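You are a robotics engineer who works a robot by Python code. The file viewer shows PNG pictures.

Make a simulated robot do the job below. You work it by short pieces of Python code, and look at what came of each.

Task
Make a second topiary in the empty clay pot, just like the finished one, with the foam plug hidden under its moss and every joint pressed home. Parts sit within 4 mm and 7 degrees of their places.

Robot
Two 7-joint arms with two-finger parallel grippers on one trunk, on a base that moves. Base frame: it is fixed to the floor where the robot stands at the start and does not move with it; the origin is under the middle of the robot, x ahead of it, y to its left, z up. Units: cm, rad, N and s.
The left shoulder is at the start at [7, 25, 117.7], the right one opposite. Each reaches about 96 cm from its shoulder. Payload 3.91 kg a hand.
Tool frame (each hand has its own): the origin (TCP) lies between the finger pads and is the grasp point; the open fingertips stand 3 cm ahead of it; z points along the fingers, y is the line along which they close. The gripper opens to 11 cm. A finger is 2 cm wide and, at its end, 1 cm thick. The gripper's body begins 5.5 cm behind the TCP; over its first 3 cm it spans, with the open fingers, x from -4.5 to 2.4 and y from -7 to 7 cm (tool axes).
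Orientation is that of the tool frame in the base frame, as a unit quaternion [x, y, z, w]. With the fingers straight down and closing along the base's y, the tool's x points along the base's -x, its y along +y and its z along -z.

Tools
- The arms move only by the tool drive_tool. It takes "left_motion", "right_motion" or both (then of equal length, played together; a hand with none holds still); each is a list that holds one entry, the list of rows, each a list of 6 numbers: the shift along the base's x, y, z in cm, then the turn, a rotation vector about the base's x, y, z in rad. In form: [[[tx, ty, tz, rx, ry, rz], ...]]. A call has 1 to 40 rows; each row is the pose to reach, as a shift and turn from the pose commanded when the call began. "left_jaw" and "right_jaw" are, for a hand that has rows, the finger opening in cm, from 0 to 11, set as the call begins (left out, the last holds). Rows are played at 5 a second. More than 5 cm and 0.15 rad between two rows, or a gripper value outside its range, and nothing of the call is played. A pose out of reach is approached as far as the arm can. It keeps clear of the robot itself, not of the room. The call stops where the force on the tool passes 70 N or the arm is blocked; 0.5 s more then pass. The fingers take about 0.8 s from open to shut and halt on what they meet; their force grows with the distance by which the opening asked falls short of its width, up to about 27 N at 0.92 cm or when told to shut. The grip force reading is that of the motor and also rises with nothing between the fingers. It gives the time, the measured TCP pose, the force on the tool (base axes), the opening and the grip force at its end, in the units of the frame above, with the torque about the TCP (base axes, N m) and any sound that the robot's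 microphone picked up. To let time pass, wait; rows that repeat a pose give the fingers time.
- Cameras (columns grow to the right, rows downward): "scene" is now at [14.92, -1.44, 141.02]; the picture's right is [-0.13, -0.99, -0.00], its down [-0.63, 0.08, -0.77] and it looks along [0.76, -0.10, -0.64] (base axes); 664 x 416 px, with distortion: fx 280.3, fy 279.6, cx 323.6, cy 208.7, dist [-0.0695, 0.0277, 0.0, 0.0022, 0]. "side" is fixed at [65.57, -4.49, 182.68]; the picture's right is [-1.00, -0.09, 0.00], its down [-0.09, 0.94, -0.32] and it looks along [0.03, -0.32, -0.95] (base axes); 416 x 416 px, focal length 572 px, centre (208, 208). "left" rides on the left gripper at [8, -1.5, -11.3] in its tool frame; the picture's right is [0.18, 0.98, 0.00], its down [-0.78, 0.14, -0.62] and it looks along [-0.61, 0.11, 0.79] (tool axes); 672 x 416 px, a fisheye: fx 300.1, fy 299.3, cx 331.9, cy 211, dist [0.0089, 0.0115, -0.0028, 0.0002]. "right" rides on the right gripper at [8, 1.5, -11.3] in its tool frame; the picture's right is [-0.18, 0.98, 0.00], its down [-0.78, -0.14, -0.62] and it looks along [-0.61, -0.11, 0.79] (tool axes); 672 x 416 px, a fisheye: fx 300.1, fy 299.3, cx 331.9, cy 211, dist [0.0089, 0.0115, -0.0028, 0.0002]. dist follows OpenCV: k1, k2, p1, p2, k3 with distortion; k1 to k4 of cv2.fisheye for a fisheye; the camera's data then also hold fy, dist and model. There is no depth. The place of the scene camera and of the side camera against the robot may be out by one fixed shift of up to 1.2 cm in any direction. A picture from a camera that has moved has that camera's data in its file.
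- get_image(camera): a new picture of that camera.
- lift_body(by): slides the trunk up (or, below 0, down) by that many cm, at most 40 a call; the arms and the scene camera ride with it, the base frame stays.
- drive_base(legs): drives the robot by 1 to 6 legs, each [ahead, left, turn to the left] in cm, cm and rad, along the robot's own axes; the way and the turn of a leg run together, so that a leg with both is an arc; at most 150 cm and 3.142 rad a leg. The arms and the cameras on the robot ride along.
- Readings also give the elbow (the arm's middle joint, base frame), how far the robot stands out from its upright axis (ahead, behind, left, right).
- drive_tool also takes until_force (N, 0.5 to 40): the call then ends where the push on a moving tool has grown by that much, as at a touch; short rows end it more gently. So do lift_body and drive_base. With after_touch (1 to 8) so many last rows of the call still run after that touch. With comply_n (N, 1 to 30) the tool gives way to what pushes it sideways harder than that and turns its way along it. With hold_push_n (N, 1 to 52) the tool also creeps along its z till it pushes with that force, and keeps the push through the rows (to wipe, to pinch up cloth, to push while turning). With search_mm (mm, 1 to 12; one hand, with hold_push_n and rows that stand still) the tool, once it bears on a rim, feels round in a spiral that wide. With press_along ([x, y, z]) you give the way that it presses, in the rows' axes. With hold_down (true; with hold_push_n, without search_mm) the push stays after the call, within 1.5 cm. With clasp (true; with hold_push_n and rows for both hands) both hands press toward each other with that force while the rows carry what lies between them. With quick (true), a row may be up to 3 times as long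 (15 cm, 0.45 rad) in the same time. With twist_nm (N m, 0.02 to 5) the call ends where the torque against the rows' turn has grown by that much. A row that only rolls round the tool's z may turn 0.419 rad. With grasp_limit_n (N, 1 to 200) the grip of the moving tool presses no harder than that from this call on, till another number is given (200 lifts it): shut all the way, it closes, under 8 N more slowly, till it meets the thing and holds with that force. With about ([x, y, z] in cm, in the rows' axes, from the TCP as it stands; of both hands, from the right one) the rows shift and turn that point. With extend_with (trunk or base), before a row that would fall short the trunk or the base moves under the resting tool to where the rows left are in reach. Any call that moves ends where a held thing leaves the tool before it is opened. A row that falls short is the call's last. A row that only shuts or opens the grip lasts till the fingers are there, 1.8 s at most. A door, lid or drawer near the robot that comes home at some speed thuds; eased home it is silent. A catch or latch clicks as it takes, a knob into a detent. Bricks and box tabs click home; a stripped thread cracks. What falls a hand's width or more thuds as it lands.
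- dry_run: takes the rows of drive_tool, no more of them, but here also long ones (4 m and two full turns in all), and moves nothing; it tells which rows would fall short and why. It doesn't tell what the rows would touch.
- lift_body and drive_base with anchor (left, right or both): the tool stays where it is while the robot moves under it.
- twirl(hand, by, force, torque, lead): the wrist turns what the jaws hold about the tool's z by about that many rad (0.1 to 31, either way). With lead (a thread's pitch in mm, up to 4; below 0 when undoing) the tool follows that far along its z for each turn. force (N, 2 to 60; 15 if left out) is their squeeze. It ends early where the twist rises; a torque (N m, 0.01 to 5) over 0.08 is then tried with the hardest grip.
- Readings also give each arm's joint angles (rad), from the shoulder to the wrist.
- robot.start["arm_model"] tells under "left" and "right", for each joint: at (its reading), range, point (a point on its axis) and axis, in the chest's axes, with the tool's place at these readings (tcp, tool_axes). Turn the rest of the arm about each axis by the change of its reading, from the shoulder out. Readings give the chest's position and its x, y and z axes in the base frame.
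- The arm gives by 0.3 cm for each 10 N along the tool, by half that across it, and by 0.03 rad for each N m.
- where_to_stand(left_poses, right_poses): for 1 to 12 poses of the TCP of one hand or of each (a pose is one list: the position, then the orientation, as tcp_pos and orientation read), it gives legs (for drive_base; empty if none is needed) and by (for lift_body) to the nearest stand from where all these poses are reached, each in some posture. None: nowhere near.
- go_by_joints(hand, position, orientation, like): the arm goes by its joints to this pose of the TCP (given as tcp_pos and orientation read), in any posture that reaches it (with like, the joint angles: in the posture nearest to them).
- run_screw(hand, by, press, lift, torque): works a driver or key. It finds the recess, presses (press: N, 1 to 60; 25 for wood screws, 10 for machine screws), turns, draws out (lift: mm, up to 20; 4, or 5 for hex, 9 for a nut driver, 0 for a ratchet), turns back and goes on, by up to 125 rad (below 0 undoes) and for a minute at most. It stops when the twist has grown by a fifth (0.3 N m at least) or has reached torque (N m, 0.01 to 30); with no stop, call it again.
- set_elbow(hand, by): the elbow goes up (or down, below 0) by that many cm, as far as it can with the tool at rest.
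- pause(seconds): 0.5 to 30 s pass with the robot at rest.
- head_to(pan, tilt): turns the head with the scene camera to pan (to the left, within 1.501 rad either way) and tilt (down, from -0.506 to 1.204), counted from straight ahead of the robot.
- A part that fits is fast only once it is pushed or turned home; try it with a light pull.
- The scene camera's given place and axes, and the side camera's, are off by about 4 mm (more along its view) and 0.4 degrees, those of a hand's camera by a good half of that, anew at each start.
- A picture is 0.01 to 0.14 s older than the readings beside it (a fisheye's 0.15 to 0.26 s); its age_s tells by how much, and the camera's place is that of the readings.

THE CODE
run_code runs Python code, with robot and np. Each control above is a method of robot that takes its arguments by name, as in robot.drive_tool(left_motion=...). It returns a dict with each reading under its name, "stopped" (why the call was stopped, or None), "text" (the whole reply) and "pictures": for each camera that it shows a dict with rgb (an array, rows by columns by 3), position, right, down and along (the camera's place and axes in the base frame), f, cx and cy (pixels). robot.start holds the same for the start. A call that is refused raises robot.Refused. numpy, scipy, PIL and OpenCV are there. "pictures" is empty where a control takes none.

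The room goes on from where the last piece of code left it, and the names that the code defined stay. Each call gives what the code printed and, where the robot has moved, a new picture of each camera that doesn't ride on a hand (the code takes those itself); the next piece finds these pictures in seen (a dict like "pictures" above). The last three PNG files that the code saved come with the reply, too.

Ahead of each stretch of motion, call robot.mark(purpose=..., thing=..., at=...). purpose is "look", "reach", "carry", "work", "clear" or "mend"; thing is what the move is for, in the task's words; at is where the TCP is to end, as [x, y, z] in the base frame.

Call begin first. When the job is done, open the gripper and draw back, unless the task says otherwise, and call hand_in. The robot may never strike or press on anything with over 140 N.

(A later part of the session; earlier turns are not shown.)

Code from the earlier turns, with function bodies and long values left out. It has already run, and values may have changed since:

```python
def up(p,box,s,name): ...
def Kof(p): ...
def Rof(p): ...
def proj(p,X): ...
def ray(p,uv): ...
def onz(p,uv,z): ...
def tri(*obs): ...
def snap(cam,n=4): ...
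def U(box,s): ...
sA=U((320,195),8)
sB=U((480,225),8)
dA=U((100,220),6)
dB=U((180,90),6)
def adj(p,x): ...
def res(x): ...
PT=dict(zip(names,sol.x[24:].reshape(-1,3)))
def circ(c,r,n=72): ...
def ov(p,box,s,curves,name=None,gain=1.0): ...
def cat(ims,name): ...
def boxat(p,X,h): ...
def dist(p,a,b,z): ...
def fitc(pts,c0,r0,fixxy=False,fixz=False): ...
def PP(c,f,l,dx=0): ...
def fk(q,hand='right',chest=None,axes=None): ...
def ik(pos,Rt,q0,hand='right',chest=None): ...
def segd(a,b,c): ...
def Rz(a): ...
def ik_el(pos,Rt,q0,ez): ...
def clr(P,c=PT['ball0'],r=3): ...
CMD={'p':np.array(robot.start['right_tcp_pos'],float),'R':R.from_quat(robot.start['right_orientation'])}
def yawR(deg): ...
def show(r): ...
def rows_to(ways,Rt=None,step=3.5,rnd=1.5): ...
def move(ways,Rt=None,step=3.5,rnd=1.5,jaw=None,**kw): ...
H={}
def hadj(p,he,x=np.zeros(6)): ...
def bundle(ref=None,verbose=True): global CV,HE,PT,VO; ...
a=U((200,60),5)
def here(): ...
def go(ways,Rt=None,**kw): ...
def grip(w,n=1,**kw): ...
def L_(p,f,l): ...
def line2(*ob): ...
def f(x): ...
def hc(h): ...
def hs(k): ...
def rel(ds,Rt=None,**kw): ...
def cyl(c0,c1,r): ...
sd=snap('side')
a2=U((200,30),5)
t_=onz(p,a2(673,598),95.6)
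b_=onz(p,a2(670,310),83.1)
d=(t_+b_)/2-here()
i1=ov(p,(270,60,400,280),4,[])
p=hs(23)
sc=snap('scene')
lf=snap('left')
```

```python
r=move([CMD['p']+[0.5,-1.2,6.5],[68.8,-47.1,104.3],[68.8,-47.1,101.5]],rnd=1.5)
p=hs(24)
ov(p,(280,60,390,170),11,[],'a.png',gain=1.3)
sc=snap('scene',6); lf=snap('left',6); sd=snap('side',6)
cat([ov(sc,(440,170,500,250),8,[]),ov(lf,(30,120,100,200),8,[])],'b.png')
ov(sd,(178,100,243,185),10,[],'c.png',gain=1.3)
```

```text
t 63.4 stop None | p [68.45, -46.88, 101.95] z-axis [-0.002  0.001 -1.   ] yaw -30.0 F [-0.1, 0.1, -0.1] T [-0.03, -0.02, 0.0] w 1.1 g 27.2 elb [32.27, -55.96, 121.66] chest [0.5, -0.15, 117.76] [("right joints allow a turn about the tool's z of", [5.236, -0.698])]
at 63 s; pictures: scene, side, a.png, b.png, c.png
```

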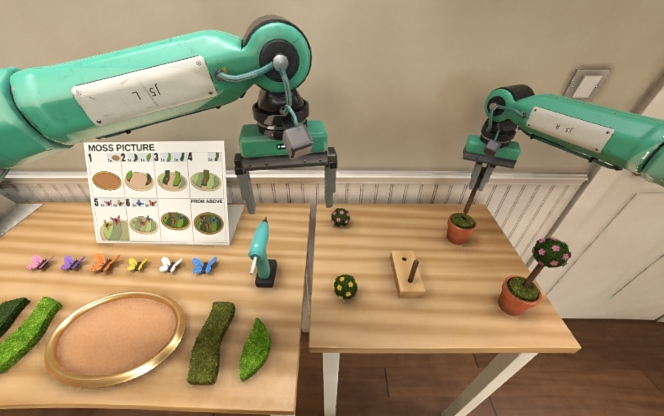

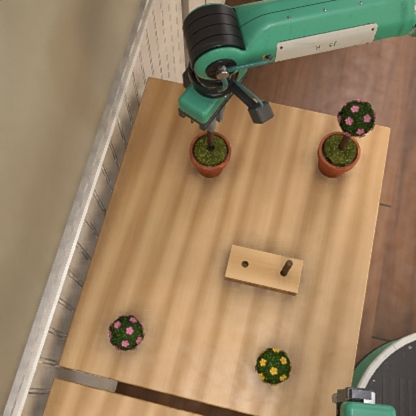

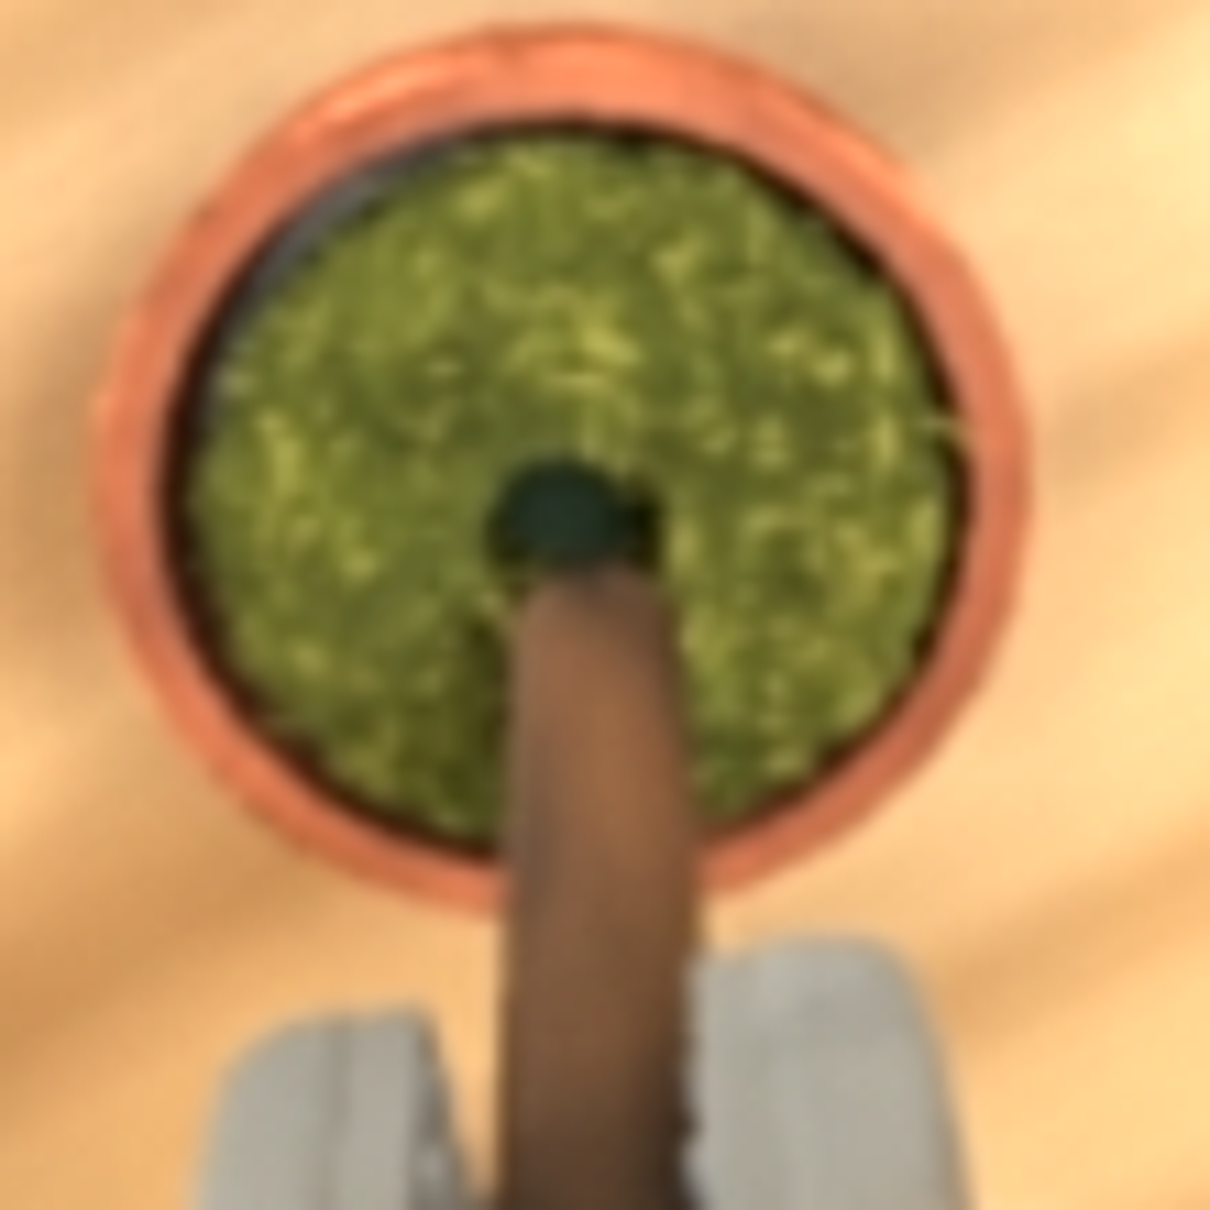

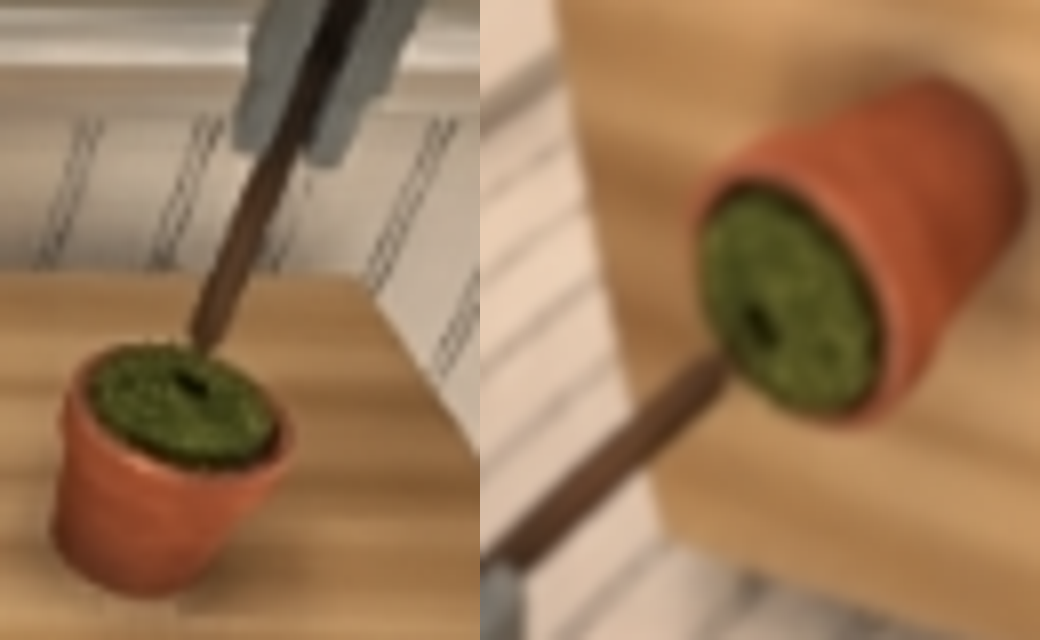

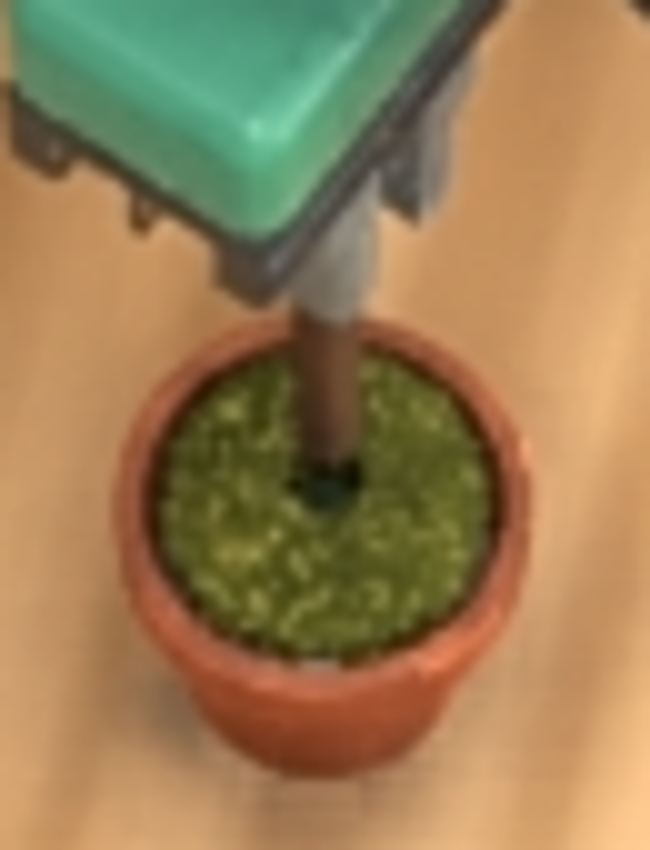

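```python
def lat(p_,uv_ref,z_ref,uv):
    X=onz(p_,uv_ref,z_ref); o,d=ray(p_,uv); n=np.array([-d[1],d[0]]); n/=np.linalg.norm(n)
    return n,n@(o[:2]-X[:2])
sdA=adj(sd,VO['side']); scA=adj(sc,VO['scene']); lfA=adj(lf,VO['left'])
fh=U((280,60),11); fs=U((440,170),8); fl_=U((30,120),8); fd=U((178,100),10)
E=[lat(p,fh(574,537),88.5,fh(597,660)),lat(sdA,fd(326,480),88.5,fd(328,430)),lat(scA,fs(191,384),88.5,fs(212,322)),lat(lfA,fl_(759-480,324),88.5,fl_(700-480,384))]
for e in E: print(e)
w=np.array([3,2,1,1.]); print('vs moss hole',np.linalg.lstsq(np.array([e[0] for e in E])*w[:,None],np.array([e[1] for e in E])*w,rcond=None)[0])
print('pot',fitc(L_(p,fh,[(156,490),(972,490),(564,114),(280,218),(850,220),(280,752),(850,752)]),np.r_[68.7,-47.2,87.2],3.3,fixz=True),'hole',onz(p,fh(574,537),88.5))
```

```text
(array([0.6359965 , 0.77169194]), np.float64(0.1595290628170479))
(array([0.99652305, 0.08331755]), np.float64(-0.027858477046991802))
(array([0.65155894, 0.75859801]), np.float64(0.12621495358782905))
(array([0.86454705, 0.50255189]), np.float64(0.16271788842537677))
vs moss hole [-0.03915379  0.24109852]
pot (array([ 68.67, -47.32,  87.2 ,   3.26]), np.float64(0.25)) hole [ 68.62051655 -47.17087318  88.5       ]
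at 63 s; pictures: none, as the robot has not moved
```

```python
c_before=CMD['p'].copy()
r=rel([[0.05,-0.31,-0.7],[0.05,-0.31,-6.8]],step=0.5,rnd=0.15,until_force=5)
p=hs(25)
ov(p,(260,60,410,210),7,[],'a.png',gain=1.2)
sc=snap('scene'); lf=snap('left')
cat([ov(sc,(440,170,500,250),8,[]),ov(lf,(30,120,100,200),8,[])],'b.png')
```

```text
t 67.3 stop stopped in row 17 (right hand): the force on the tool changed by as much as was asked; the commanded pose now lies on the row's line, as far along as the tool got | p [68.7, -47.15, 95.64] z-axis [-0.005  0.003 -1.   ] yaw -30.0 F [-0.6, 0.4, 0.3] T [-0.02, 0.02, 0.01] w 1.1 g 27.2 elb [32.58, -55.84, 119.97] chest [0.47, -0.13, 117.73] [("right joints allow a turn about the tool's z of", [5.236, -0.524]), ('heard', 'snap'), ('stopped in row 17 (right hand)', "the force on the tool changed by as much as was asked; the commanded pose now lies on the row's line, as far along as the tool got")]
at 67 s; pictures: scene, side, a.png, b.png
```

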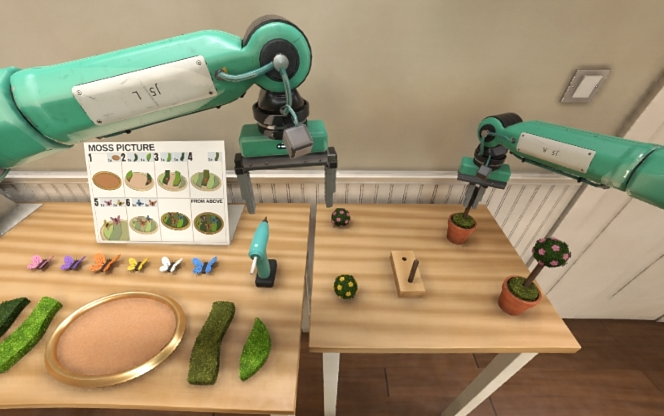

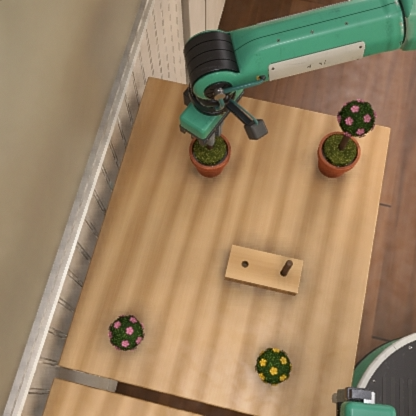

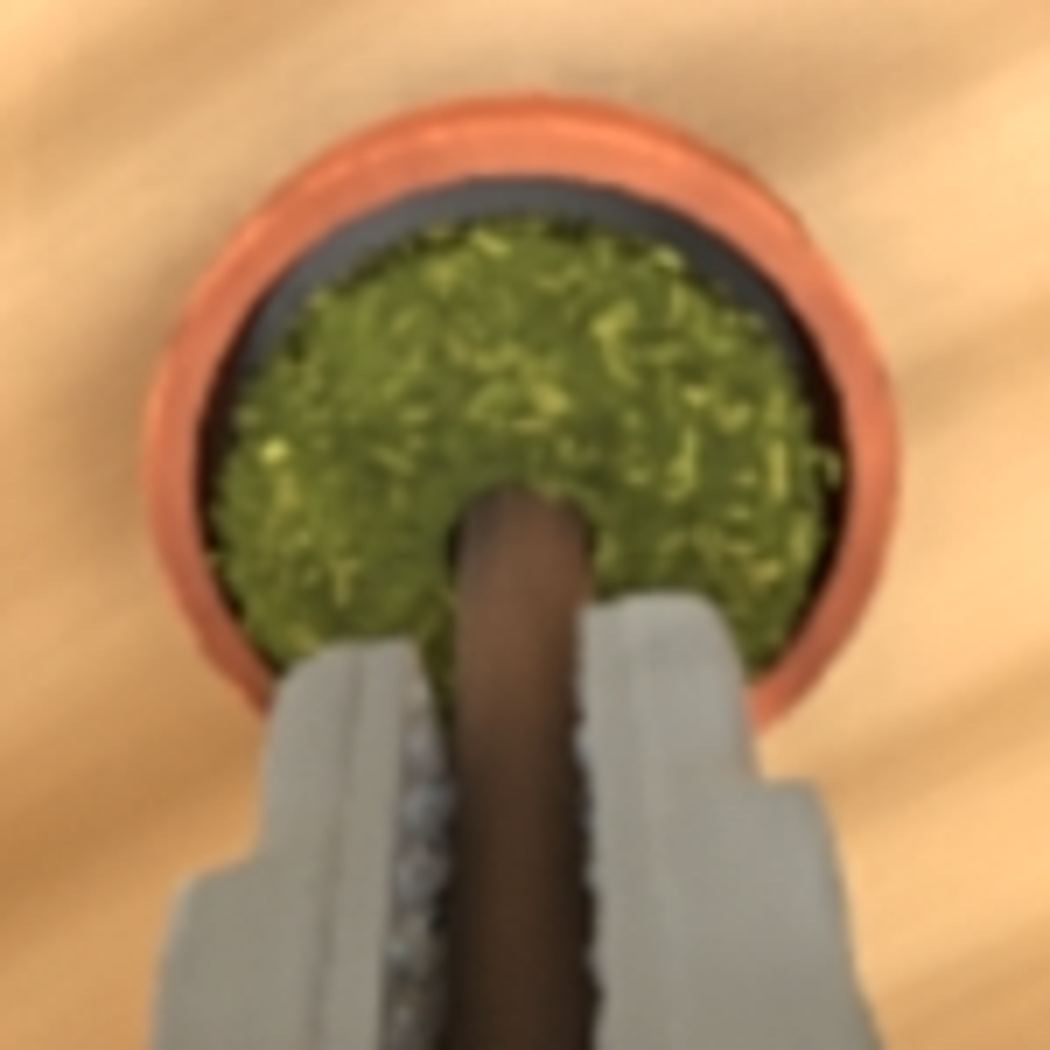

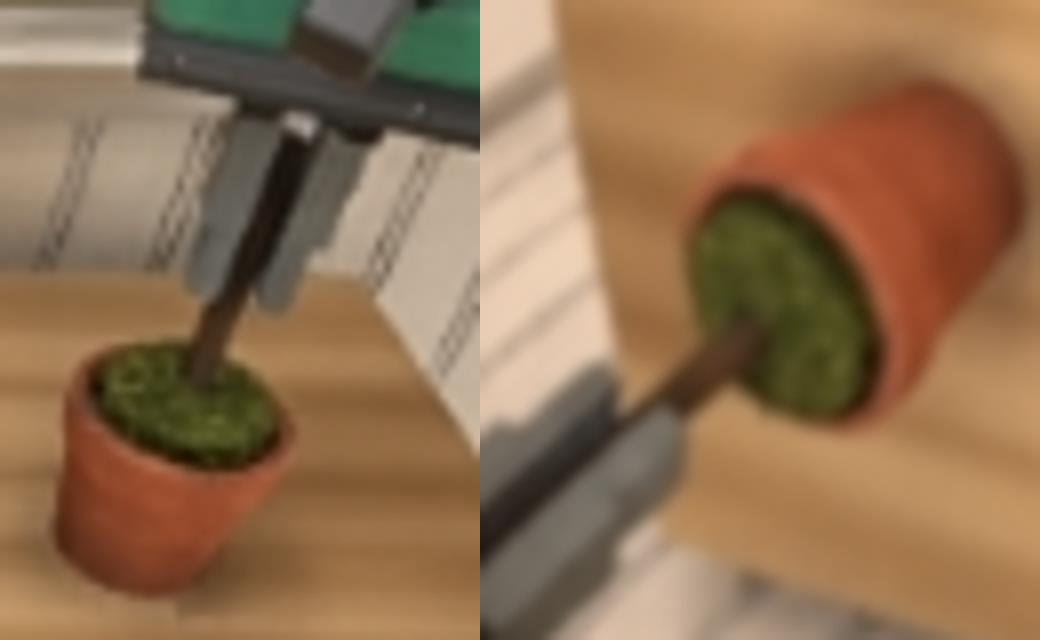

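```python
CMD['p']=c_before+[0.05,-0.31,-6.1]; c_seat=CMD['p'].copy()
robot.mark(purpose='work',thing='long stem',at=[68.7,-47.2,95.5])
r=rel([[0,0,-1.0]],step=0.35,until_force=25)
p=hs(26); i1=ov(p,(260,60,410,210),4.5,[])
assert not r['stopped']
r=rel([[0,0,1.45]],step=0.5)
p=hs(27); cat([ov(H[25],(260,60,410,210),4.5,[]),i1,ov(p,(260,60,410,210),4.5,[])],'a.png')
lf2=snap('left')
cat([ov(lf,(30,120,100,200),8,[]),ov(lf2,(30,120,100,200),8,[])],'b.png')
```

```text
t 68.5 stop None | p [68.7, -47.14, 95.62] z-axis [ 0.003 -0.003 -1.   ] yaw -30.1 F [-0.8, -1.9, 18.8] T [0.04, 0.19, 0.0] w 1.1 g 26.9 elb [32.62, -55.88, 119.81] chest [0.25, 0.08, 117.58] [("right joints allow a turn about the tool's z of", [5.236, -0.524])]
t 69.6 stop None | p [68.67, -47.19, 96.03] z-axis [ 0.001 -0.004 -1.   ] yaw -30.1 F [-0.9, 0.7, -3.7] T [-0.02, 0.01, 0.01] w 1.1 g 26.9 elb [32.62, -55.89, 120.07] chest [0.5, -0.35, 117.57] [("right joints allow a turn about the tool's z of", [5.236, -0.524])]
at 70 s; pictures: scene, side, b.png
```

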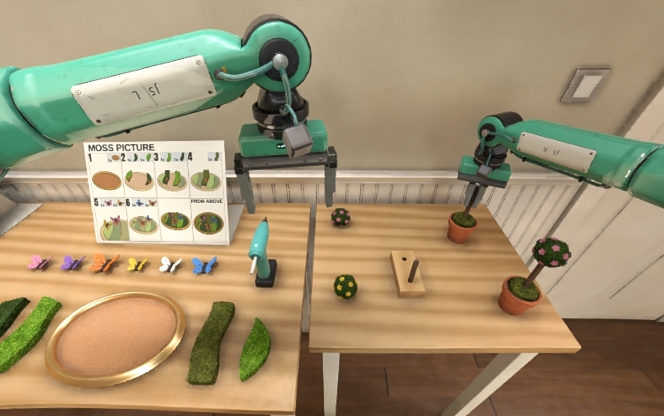

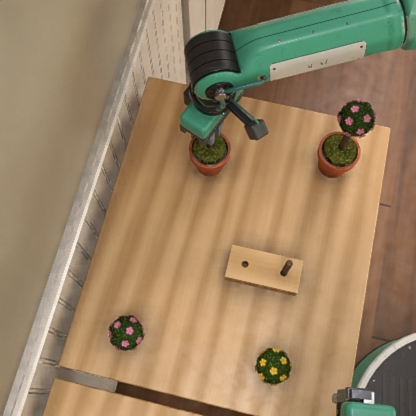

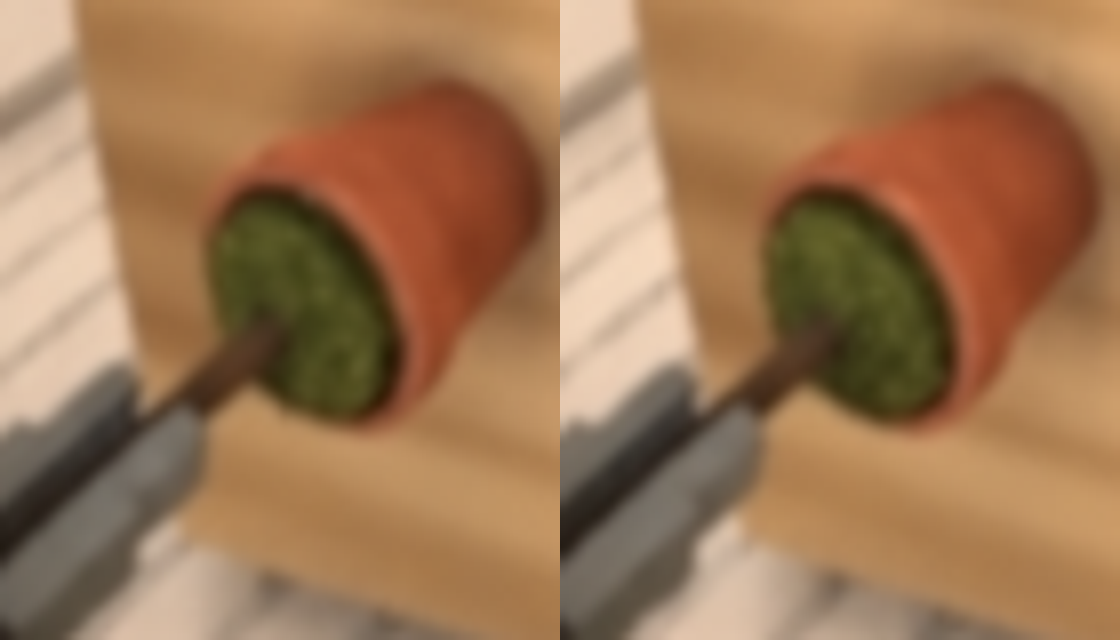

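```python
r=rel([[0,0,-0.45]],step=0.5)
p=hs(28); cat([ov(H[27],(260,60,410,210),4.5,[]),ov(p,(260,60,410,210),4.5,[])],'a.png')
sc=snap('scene'); sd=snap('side')
cat([ov(sc,(430,190,495,255),10,[]),ov(sd,(178,120,243,185),10,[])],'b.png')
```

```text
t 70.4 stop None | p [68.58, -47.33, 95.86] z-axis [ 0.    -0.006 -1.   ] yaw -30.0 F [0.5, 0.0, 0.6] T [0.04, 0.04, 0.02] w 1.1 g 27.1 elb [32.63, -55.69, 119.58] chest [0.46, -0.34, 117.59] [("right joints allow a turn about the tool's z of", [5.236, -0.524])]
at 70 s; pictures: scene, side, a.png, b.png
```

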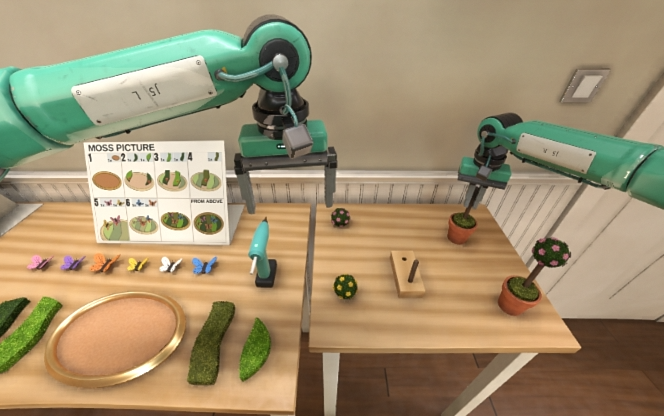

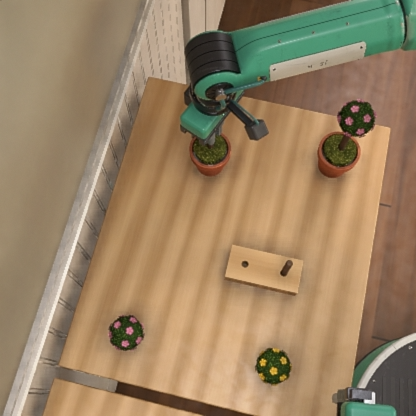

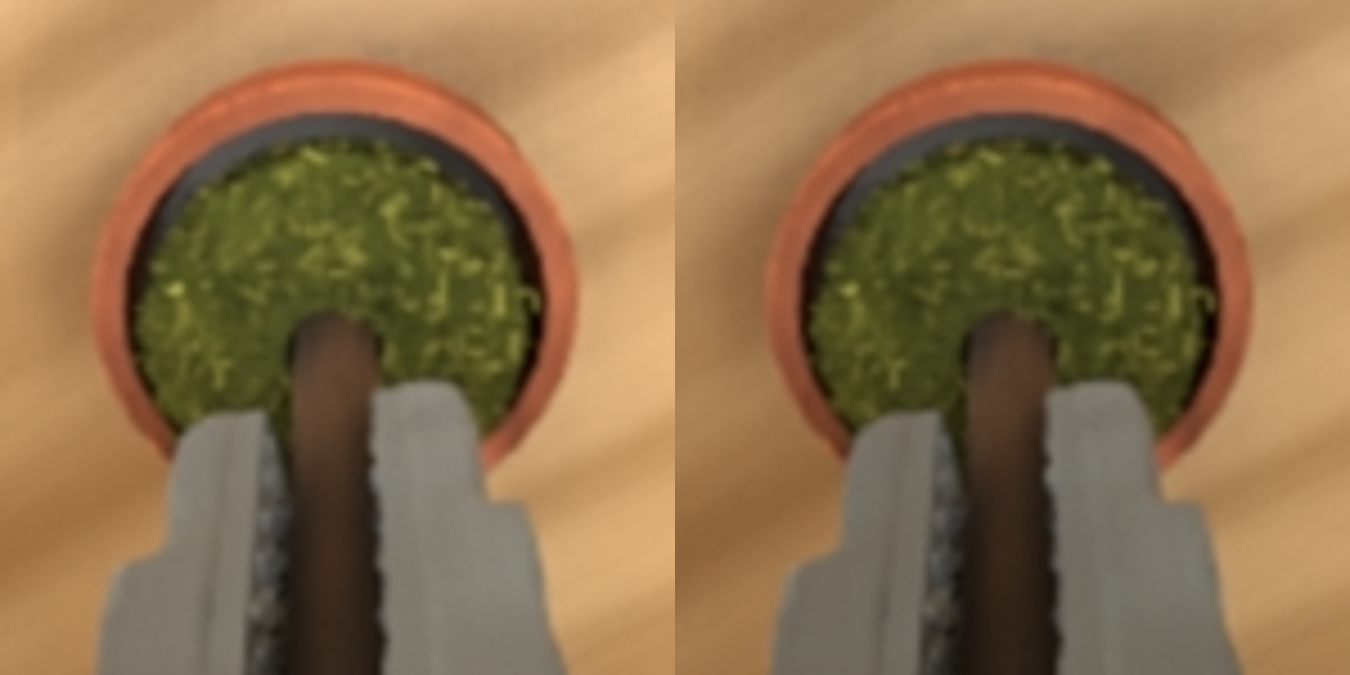

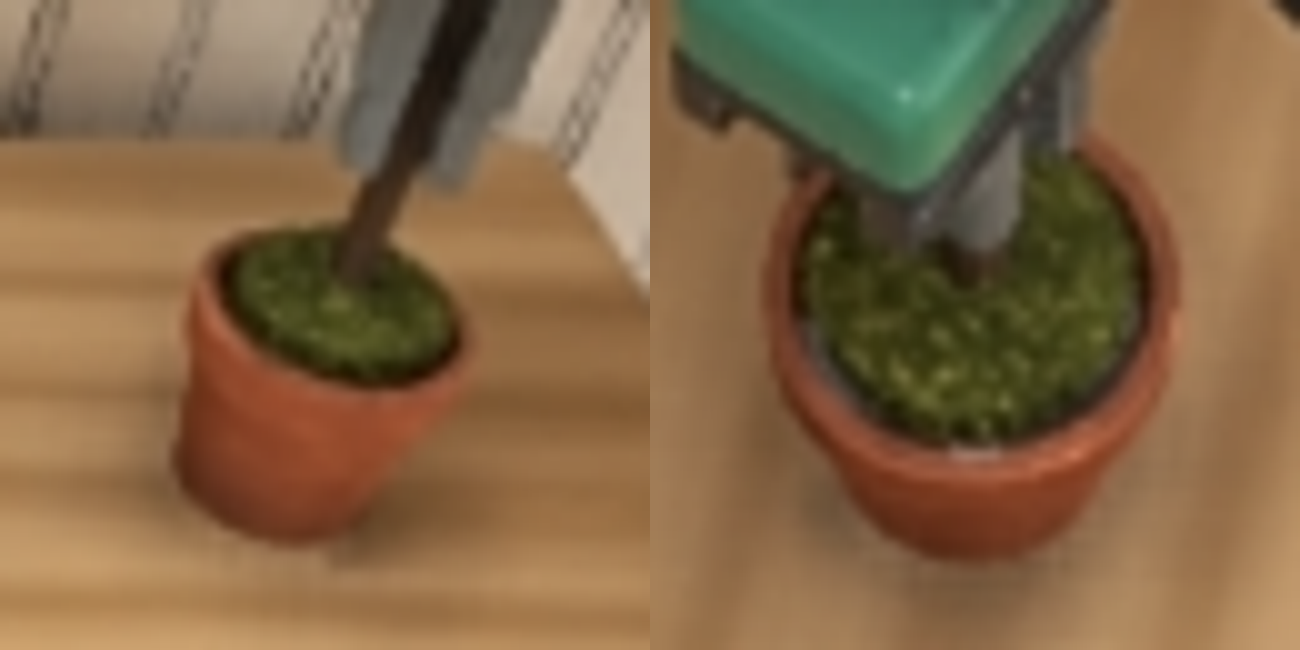

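```python
robot.mark(purpose='clear',thing='long stem',at=[68.7,-47.3,103.8])
r=grip(8.5)
p=hs(29); ov(p,(260,60,410,210),7,[],'a.png',gain=1.2)
r=rel([[0,0,8]],step=3.5)
p=hs(30); ov(p,(260,50,410,200),7,[],'b.png',gain=1.2)
c30=CMD['p'].copy()
sc=snap('scene',6); sd=snap('side',6); lf=snap('left',6)
cat([ov(sc,(440,170,500,250),8,[]),ov(lf,(20,120,100,200),8,[])],'c.png')
```

```text
t 71.4 stop None | p [68.67, -47.37, 95.69] z-axis [-0.006 -0.    -1.   ] yaw -29.9 F [-0.2, -0.3, 0.1] T [-0.01, 0.0, -0.02] w 8.49 g 0.0 elb [32.54, -55.85, 119.5] chest [0.48, -0.33, 117.58] [('left_mean force', [0.0, -0.18, -0.17]), ('right_mean force', [-0.16, 0.03, 0.13]), ("right joints allow a turn about the tool's z of", [5.236, -0.524])]
t 72.4 stop None | p [68.45, -47.29, 103.89] z-axis [-0.004 -0.001 -1.   ] yaw -29.9 F [-0.2, -0.2, 0.3] T [0.01, -0.01, -0.01] w 8.49 g 0.1 elb [32.17, -55.93, 122.74] chest [0.45, -0.31, 117.58] [("right joints allow a turn about the tool's z of", [5.411, -0.524])]
at 72 s; pictures: scene, side, a.png, b.png, c.png
```

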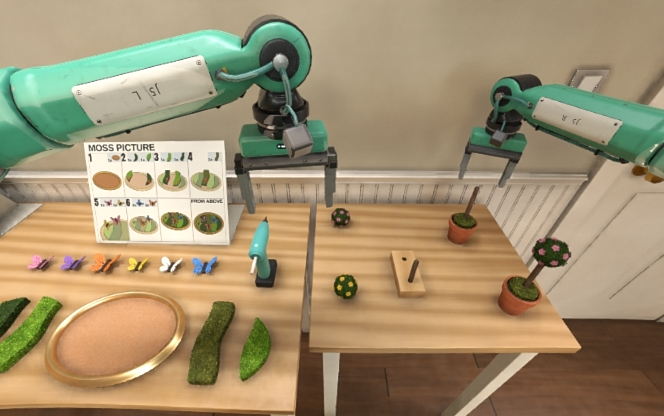

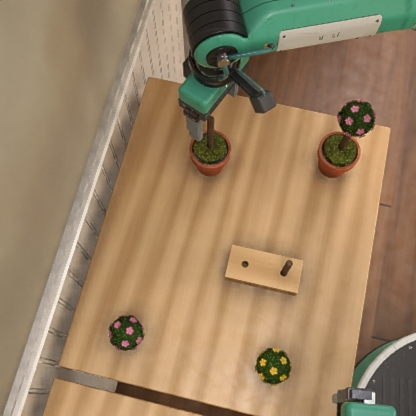

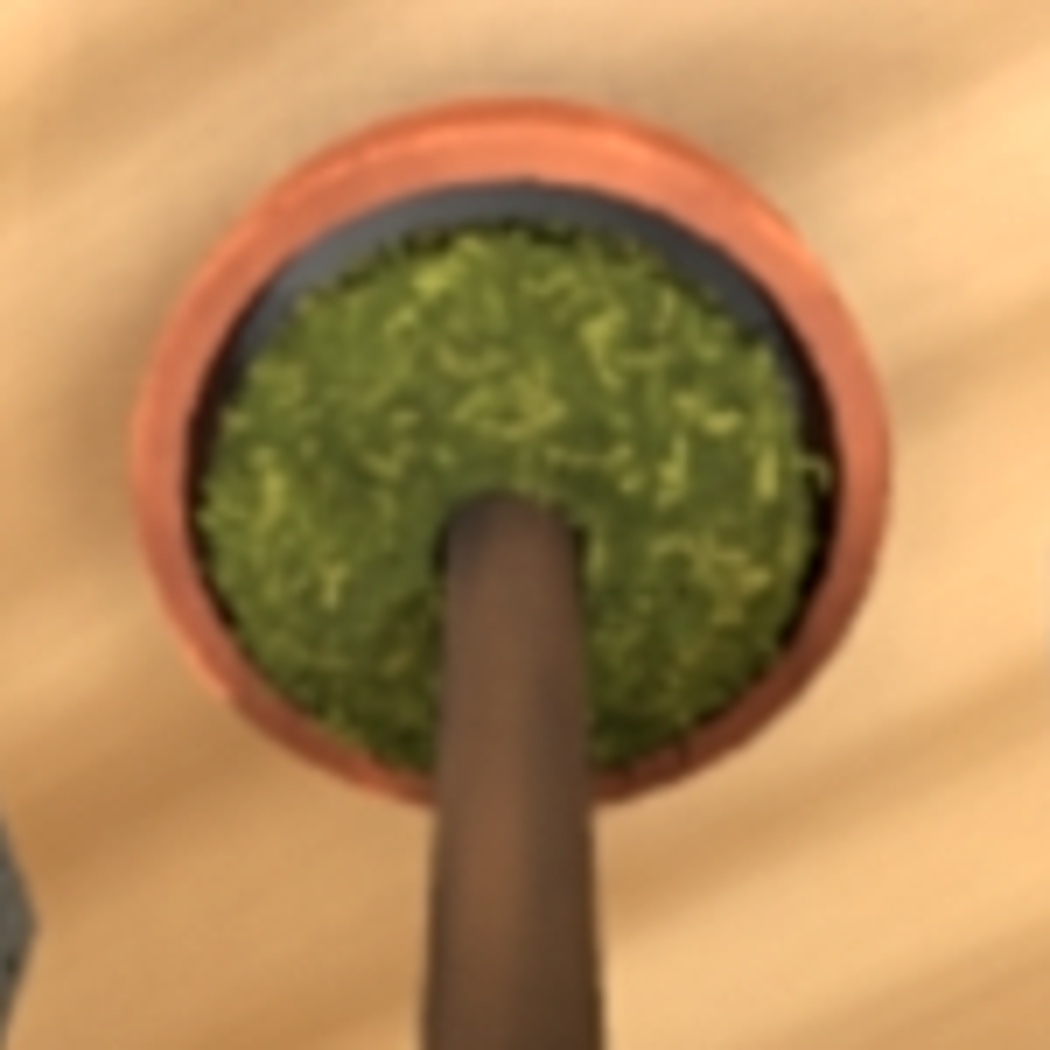

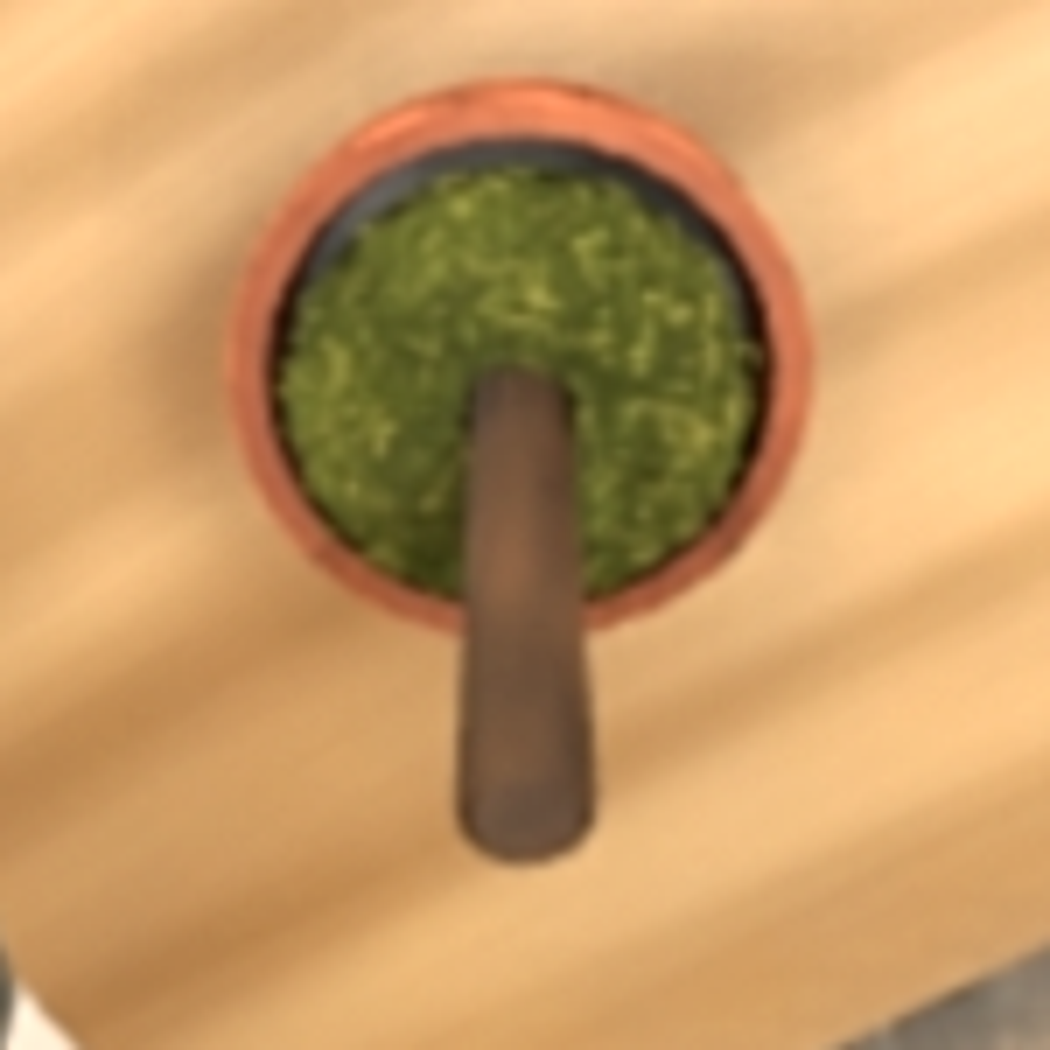

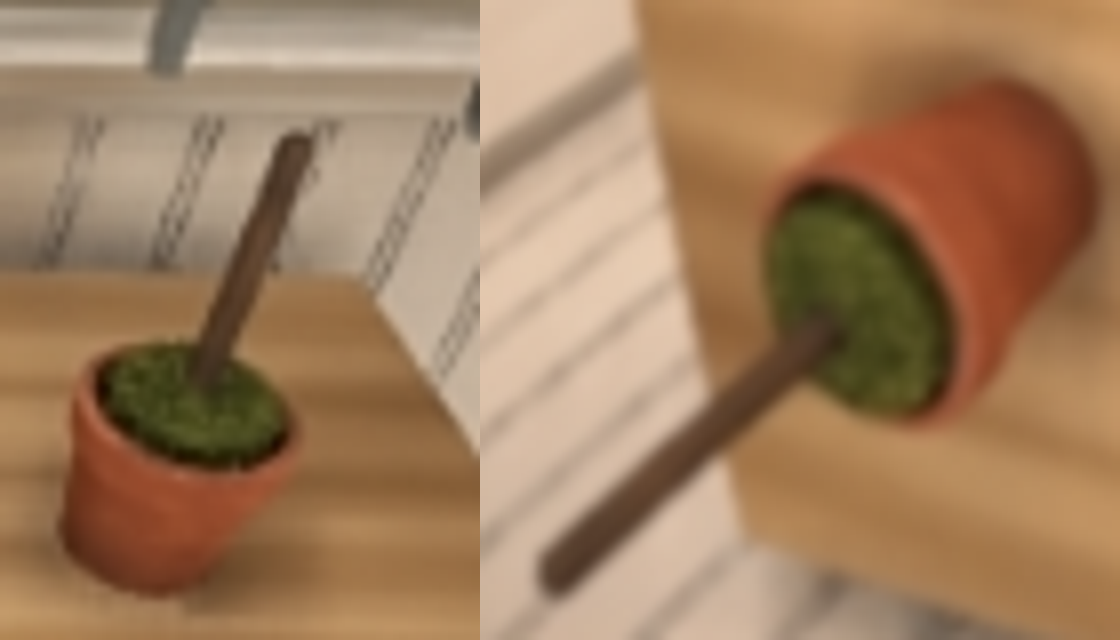

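```python
f30=U((260,50),7)
pot30,_=fitc(L_(p,f30,[(264,372),(776,372),(520,138),(340,205),(700,205),(340,540),(700,540)]),np.r_[68.7,-47.2,87.1],3.3,fixz=True); print(pot30,_)
for z in(98.6,98.8,99.0): print(onz(p,f30(526,818),z))
print(here(),c30)
def fl_dirs(p_,uvs,c,r=3.05):
    out=[]
    for uv in uvs:
        o,d=ray(p_,uv); t=(c-o)@d; h=r*r-np.sum((o+t*d-c)**2); X=o+(t-np.sqrt(max(h,0)))*d-c; X/=np.linalg.norm(X); out.append(X)
    return np.array(out)
def ae(D): return sorted([(round(np.degrees(np.arccos(d[2]))),round(np.degrees(np.arctan2(d[1],d[0])))) for d in D])
print('model side',ae(fl_dirs(CV['side'],[dB(*u) for u in [(1050,114),(1015,187),(1123,171),(1082,249),(1003,266),(953,172),(1083,63)]],PT['ball0'])))
cc=U((50,125),6)
print('model h1',ae(fl_dirs(CV['h1'],[cc(*u) for u in [(259,561),(139,586),(214,709),(331,711),(86,704),(181,803)]],PT['ball0'])))
print('model scene',ae(fl_dirs(CV['scene'],[sB(*u) for u in [(601,182),(488,210),(683,249),(588,302),(490,121)]],PT['ball0'])))
print('loose side',ae(fl_dirs(CV['side'],[dA(*u) for u in [(178,664),(103,628),(199,599),(152,741),(234,721),(62,688)]],PT['pink'])))
print('loose scene',ae(fl_dirs(CV['scene'],[sA(*u) for u in [(173,137),(145,196),(211,213),(222,156),(116,148),(104,217)]],PT['pink'])))
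print('yellow side',ae(fl_dirs(CV['side'],[dA(*u) for u in [(1042,905),(978,853),(1099,843),(1099,946),(969,938),(1056,781)]],PT['yellow'])))
```

```text
[ 69.23 -47.9   87.1    3.47] 0.19
[ 69.55010936 -48.14946121  98.6       ]
[ 69.46276684 -48.07714229  98.8       ]
[ 69.37542433 -48.00482337  99.        ]
[ 68.45 -47.29 103.89] [ 68.85 -47.41 103.4 ]
model side [(19, -1), (32, 128), (39, -90), (51, 45), (70, 97), (83, 10), (104, 63)]
model h1 [(18, -6), (32, 129), (49, 46), (70, 98), (81, 12), (98, 65)]
model scene [(33, 127), (53, 43), (56, -179), (71, 95), (87, 148)]
loose side [(17, -175), (33, -33), (42, 100), (49, -118), (57, 17), (63, 154)]
loose scene [(17, -176), (43, 101), (48, -122), (62, 153), (80, -155), (96, 119)]
yellow side [(18, 75), (30, -145), (42, -9), (50, 129), (55, -92), (66, 43)]
at 72 s; pictures: none, as the robot has not moved
```

```python
for z in (88.0,88.5,89): print(fitc(L_(p,f30,[(264,372),(776,372),(520,138),(340,205),(700,205),(340,540),(700,540)]),np.r_[68.7,-47.2,z],3.3,fixz=True))
f29=U((260,60),7); p29=hc(H[29])
print('29',fitc(L_(p29,f29,[(183,480),(842,475),(512,180),(280,267),(745,267),(280,692),(745,692)]),np.r_[68.7,-47.2,87.1],3.3,fixz=True),H[29]['r']['right_tcp_pos'])
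_rows_to=rows_to
def rows_to(ways,Rt=None,step=3.5,rnd=1.5):
    rows,pe,Rt=_rows_to(ways,Rt,step,rnd)
    if len(rows)>1:
        x0,x1=np.array(rows[-2]),np.array(rows[-1])
        if np.linalg.norm((x1-x0)[:3])>0.8: rows=rows[:-1]+[list(x0+(x1-x0)*f_) for f_ in(0.65,0.93,1.0)]
    return rows,pe,Rt
robot.mark(purpose='reach',thing='pink flower ball',at=[80.2,-13.9,83.9])
r=move([[71.5,-39.5,104],[80.0,-15.2,98],[80.35,-14.05,90.3]],rnd=2,step=4)
p=hs(31)
def sph(p_,c,r_):
    o=np.array(p_['position']); d=c-o; D=np.linalg.norm(d); d/=D; u=np.cross(d,[0,0,1.]); u/=np.linalg.norm(u); v=np.cross(d,u)
    t=np.linspace(0,2*np.pi,72); rr=r_*np.sqrt(1-(r_/D)**2); return c-d*r_*r_/D+rr*(np.outer(np.cos(t),u)+np.outer(np.sin(t),v))
ov(p,(200,60,480,280),5,[sph(p,np.r_[here()[:2],82.75],2.95)],'a.png',gain=1.1)
```

```text
(array([ 69.01, -47.71,  88.  ,   3.36]), np.float64(0.19))
(array([ 68.89, -47.61,  88.5 ,   3.3 ]), np.float64(0.19))
(array([ 68.77, -47.51,  89.  ,   3.24]), np.float64(0.19))
29 (array([ 68.88, -47.64,  87.1 ,   3.31]), np.float64(0.07)) [68.67, -47.37, 95.69]
t 76.5 stop None | p [80.02, -13.96, 90.64] z-axis [ 0.001 -0.002 -1.   ] yaw -30.0 F [-0.6, -0.7, -0.5] T [0.04, -0.01, -0.02] w 8.49 g 0.1 elb [46.64, -30.04, 115.84] chest [0.49, -0.01, 117.71] [("right joints allow a turn about the tool's z of", [5.061, -0.873])]
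at 77 s; pictures: scene, side, a.png
```

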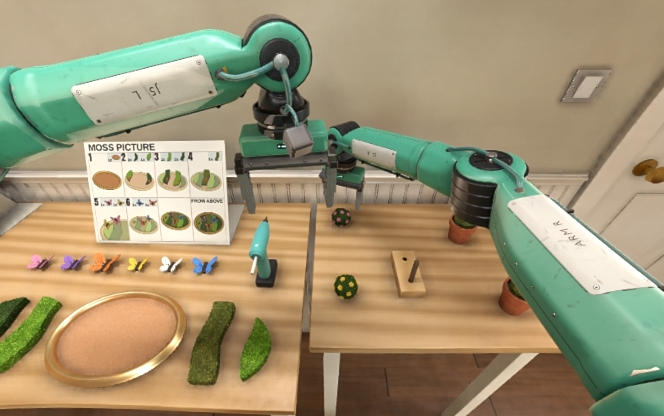

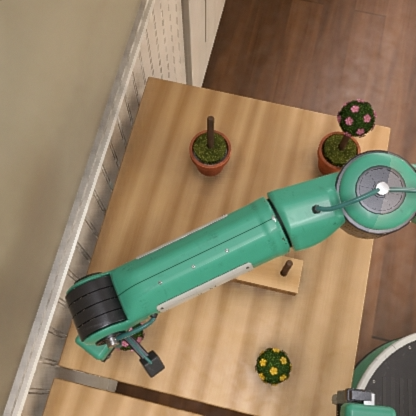

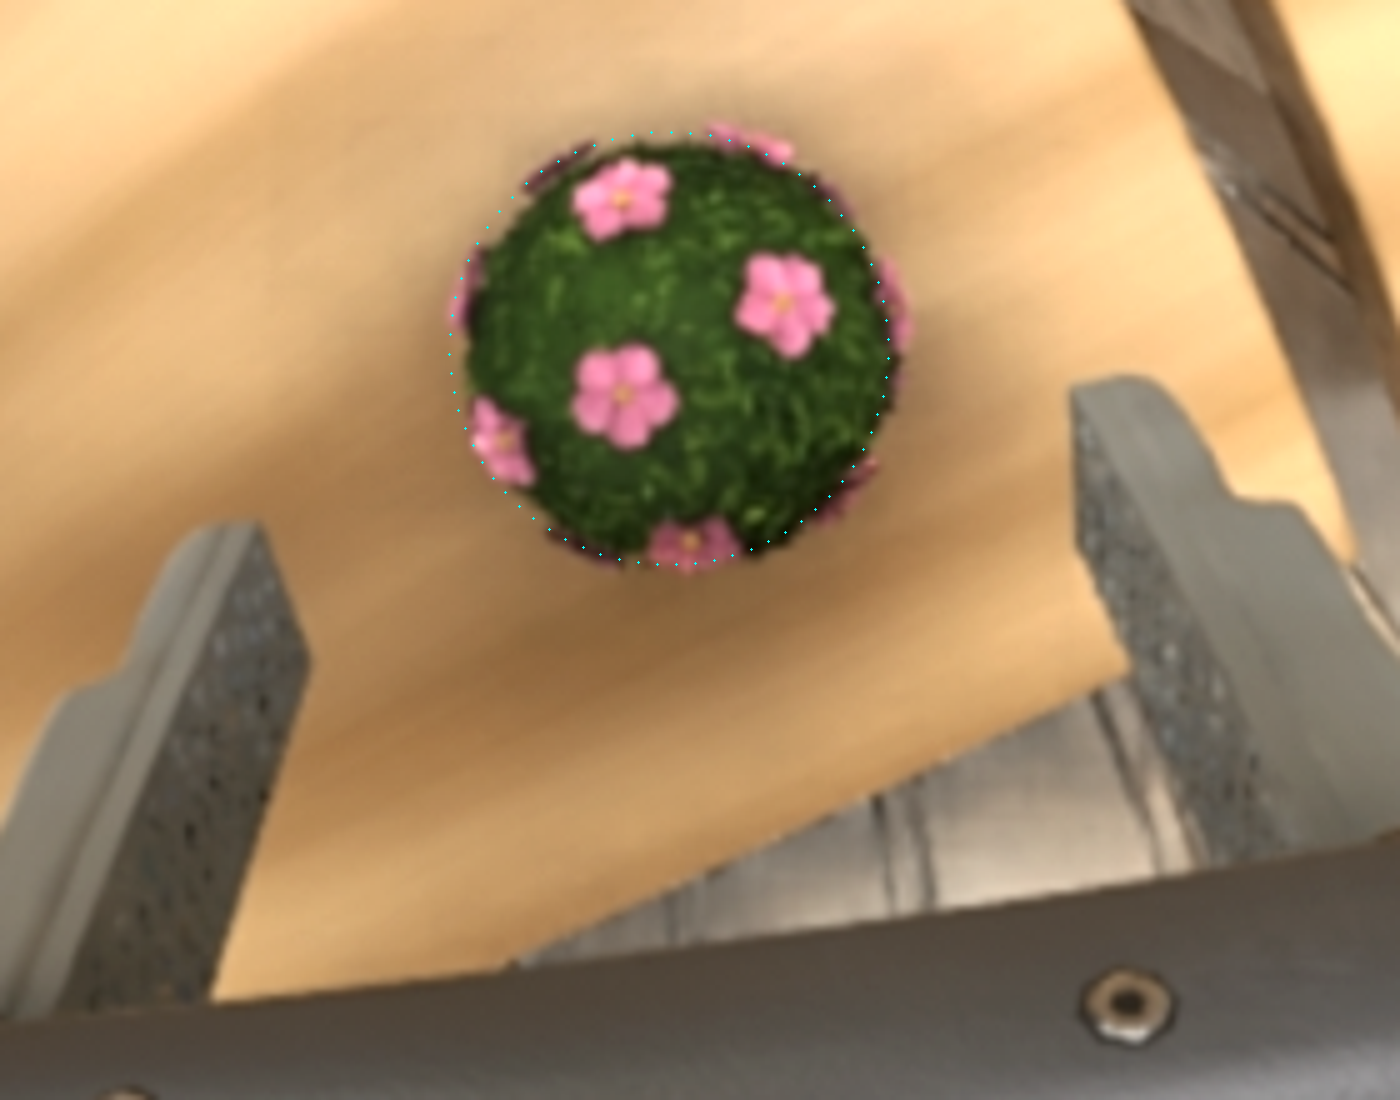

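```python
SD31=snap('side',6)
b_=onz(p,a(683,353),82.75); d=b_-here(); print(b_,d)
r=rel([[d[0],d[1],-2],[d[0],d[1],-6.7]],step=2.2,rnd=.5)
p=hs(32)
ov(p,(200,60,480,280),5,[sph(p,np.r_[here()[:2],82.75],2.95)],'a.png',gain=1.1)
```

```text
[ 80.18945343 -13.85748736  82.75      ] [ 0.16945343  0.10251264 -7.89      ]
t 78.0 stop None | p [80.32, -13.86, 83.84] z-axis [-0.001 -0.004 -1.   ] yaw -30.0 F [0.1, -0.1, -0.6] T [0.0, 0.0, -0.02] w 8.49 g 0.1 elb [46.9, -27.58, 111.79] chest [0.5, 0.0, 117.71] [("right joints allow a turn about the tool's z of", [5.236, -0.698])]
at 78 s; pictures: scene, side, a.png
```

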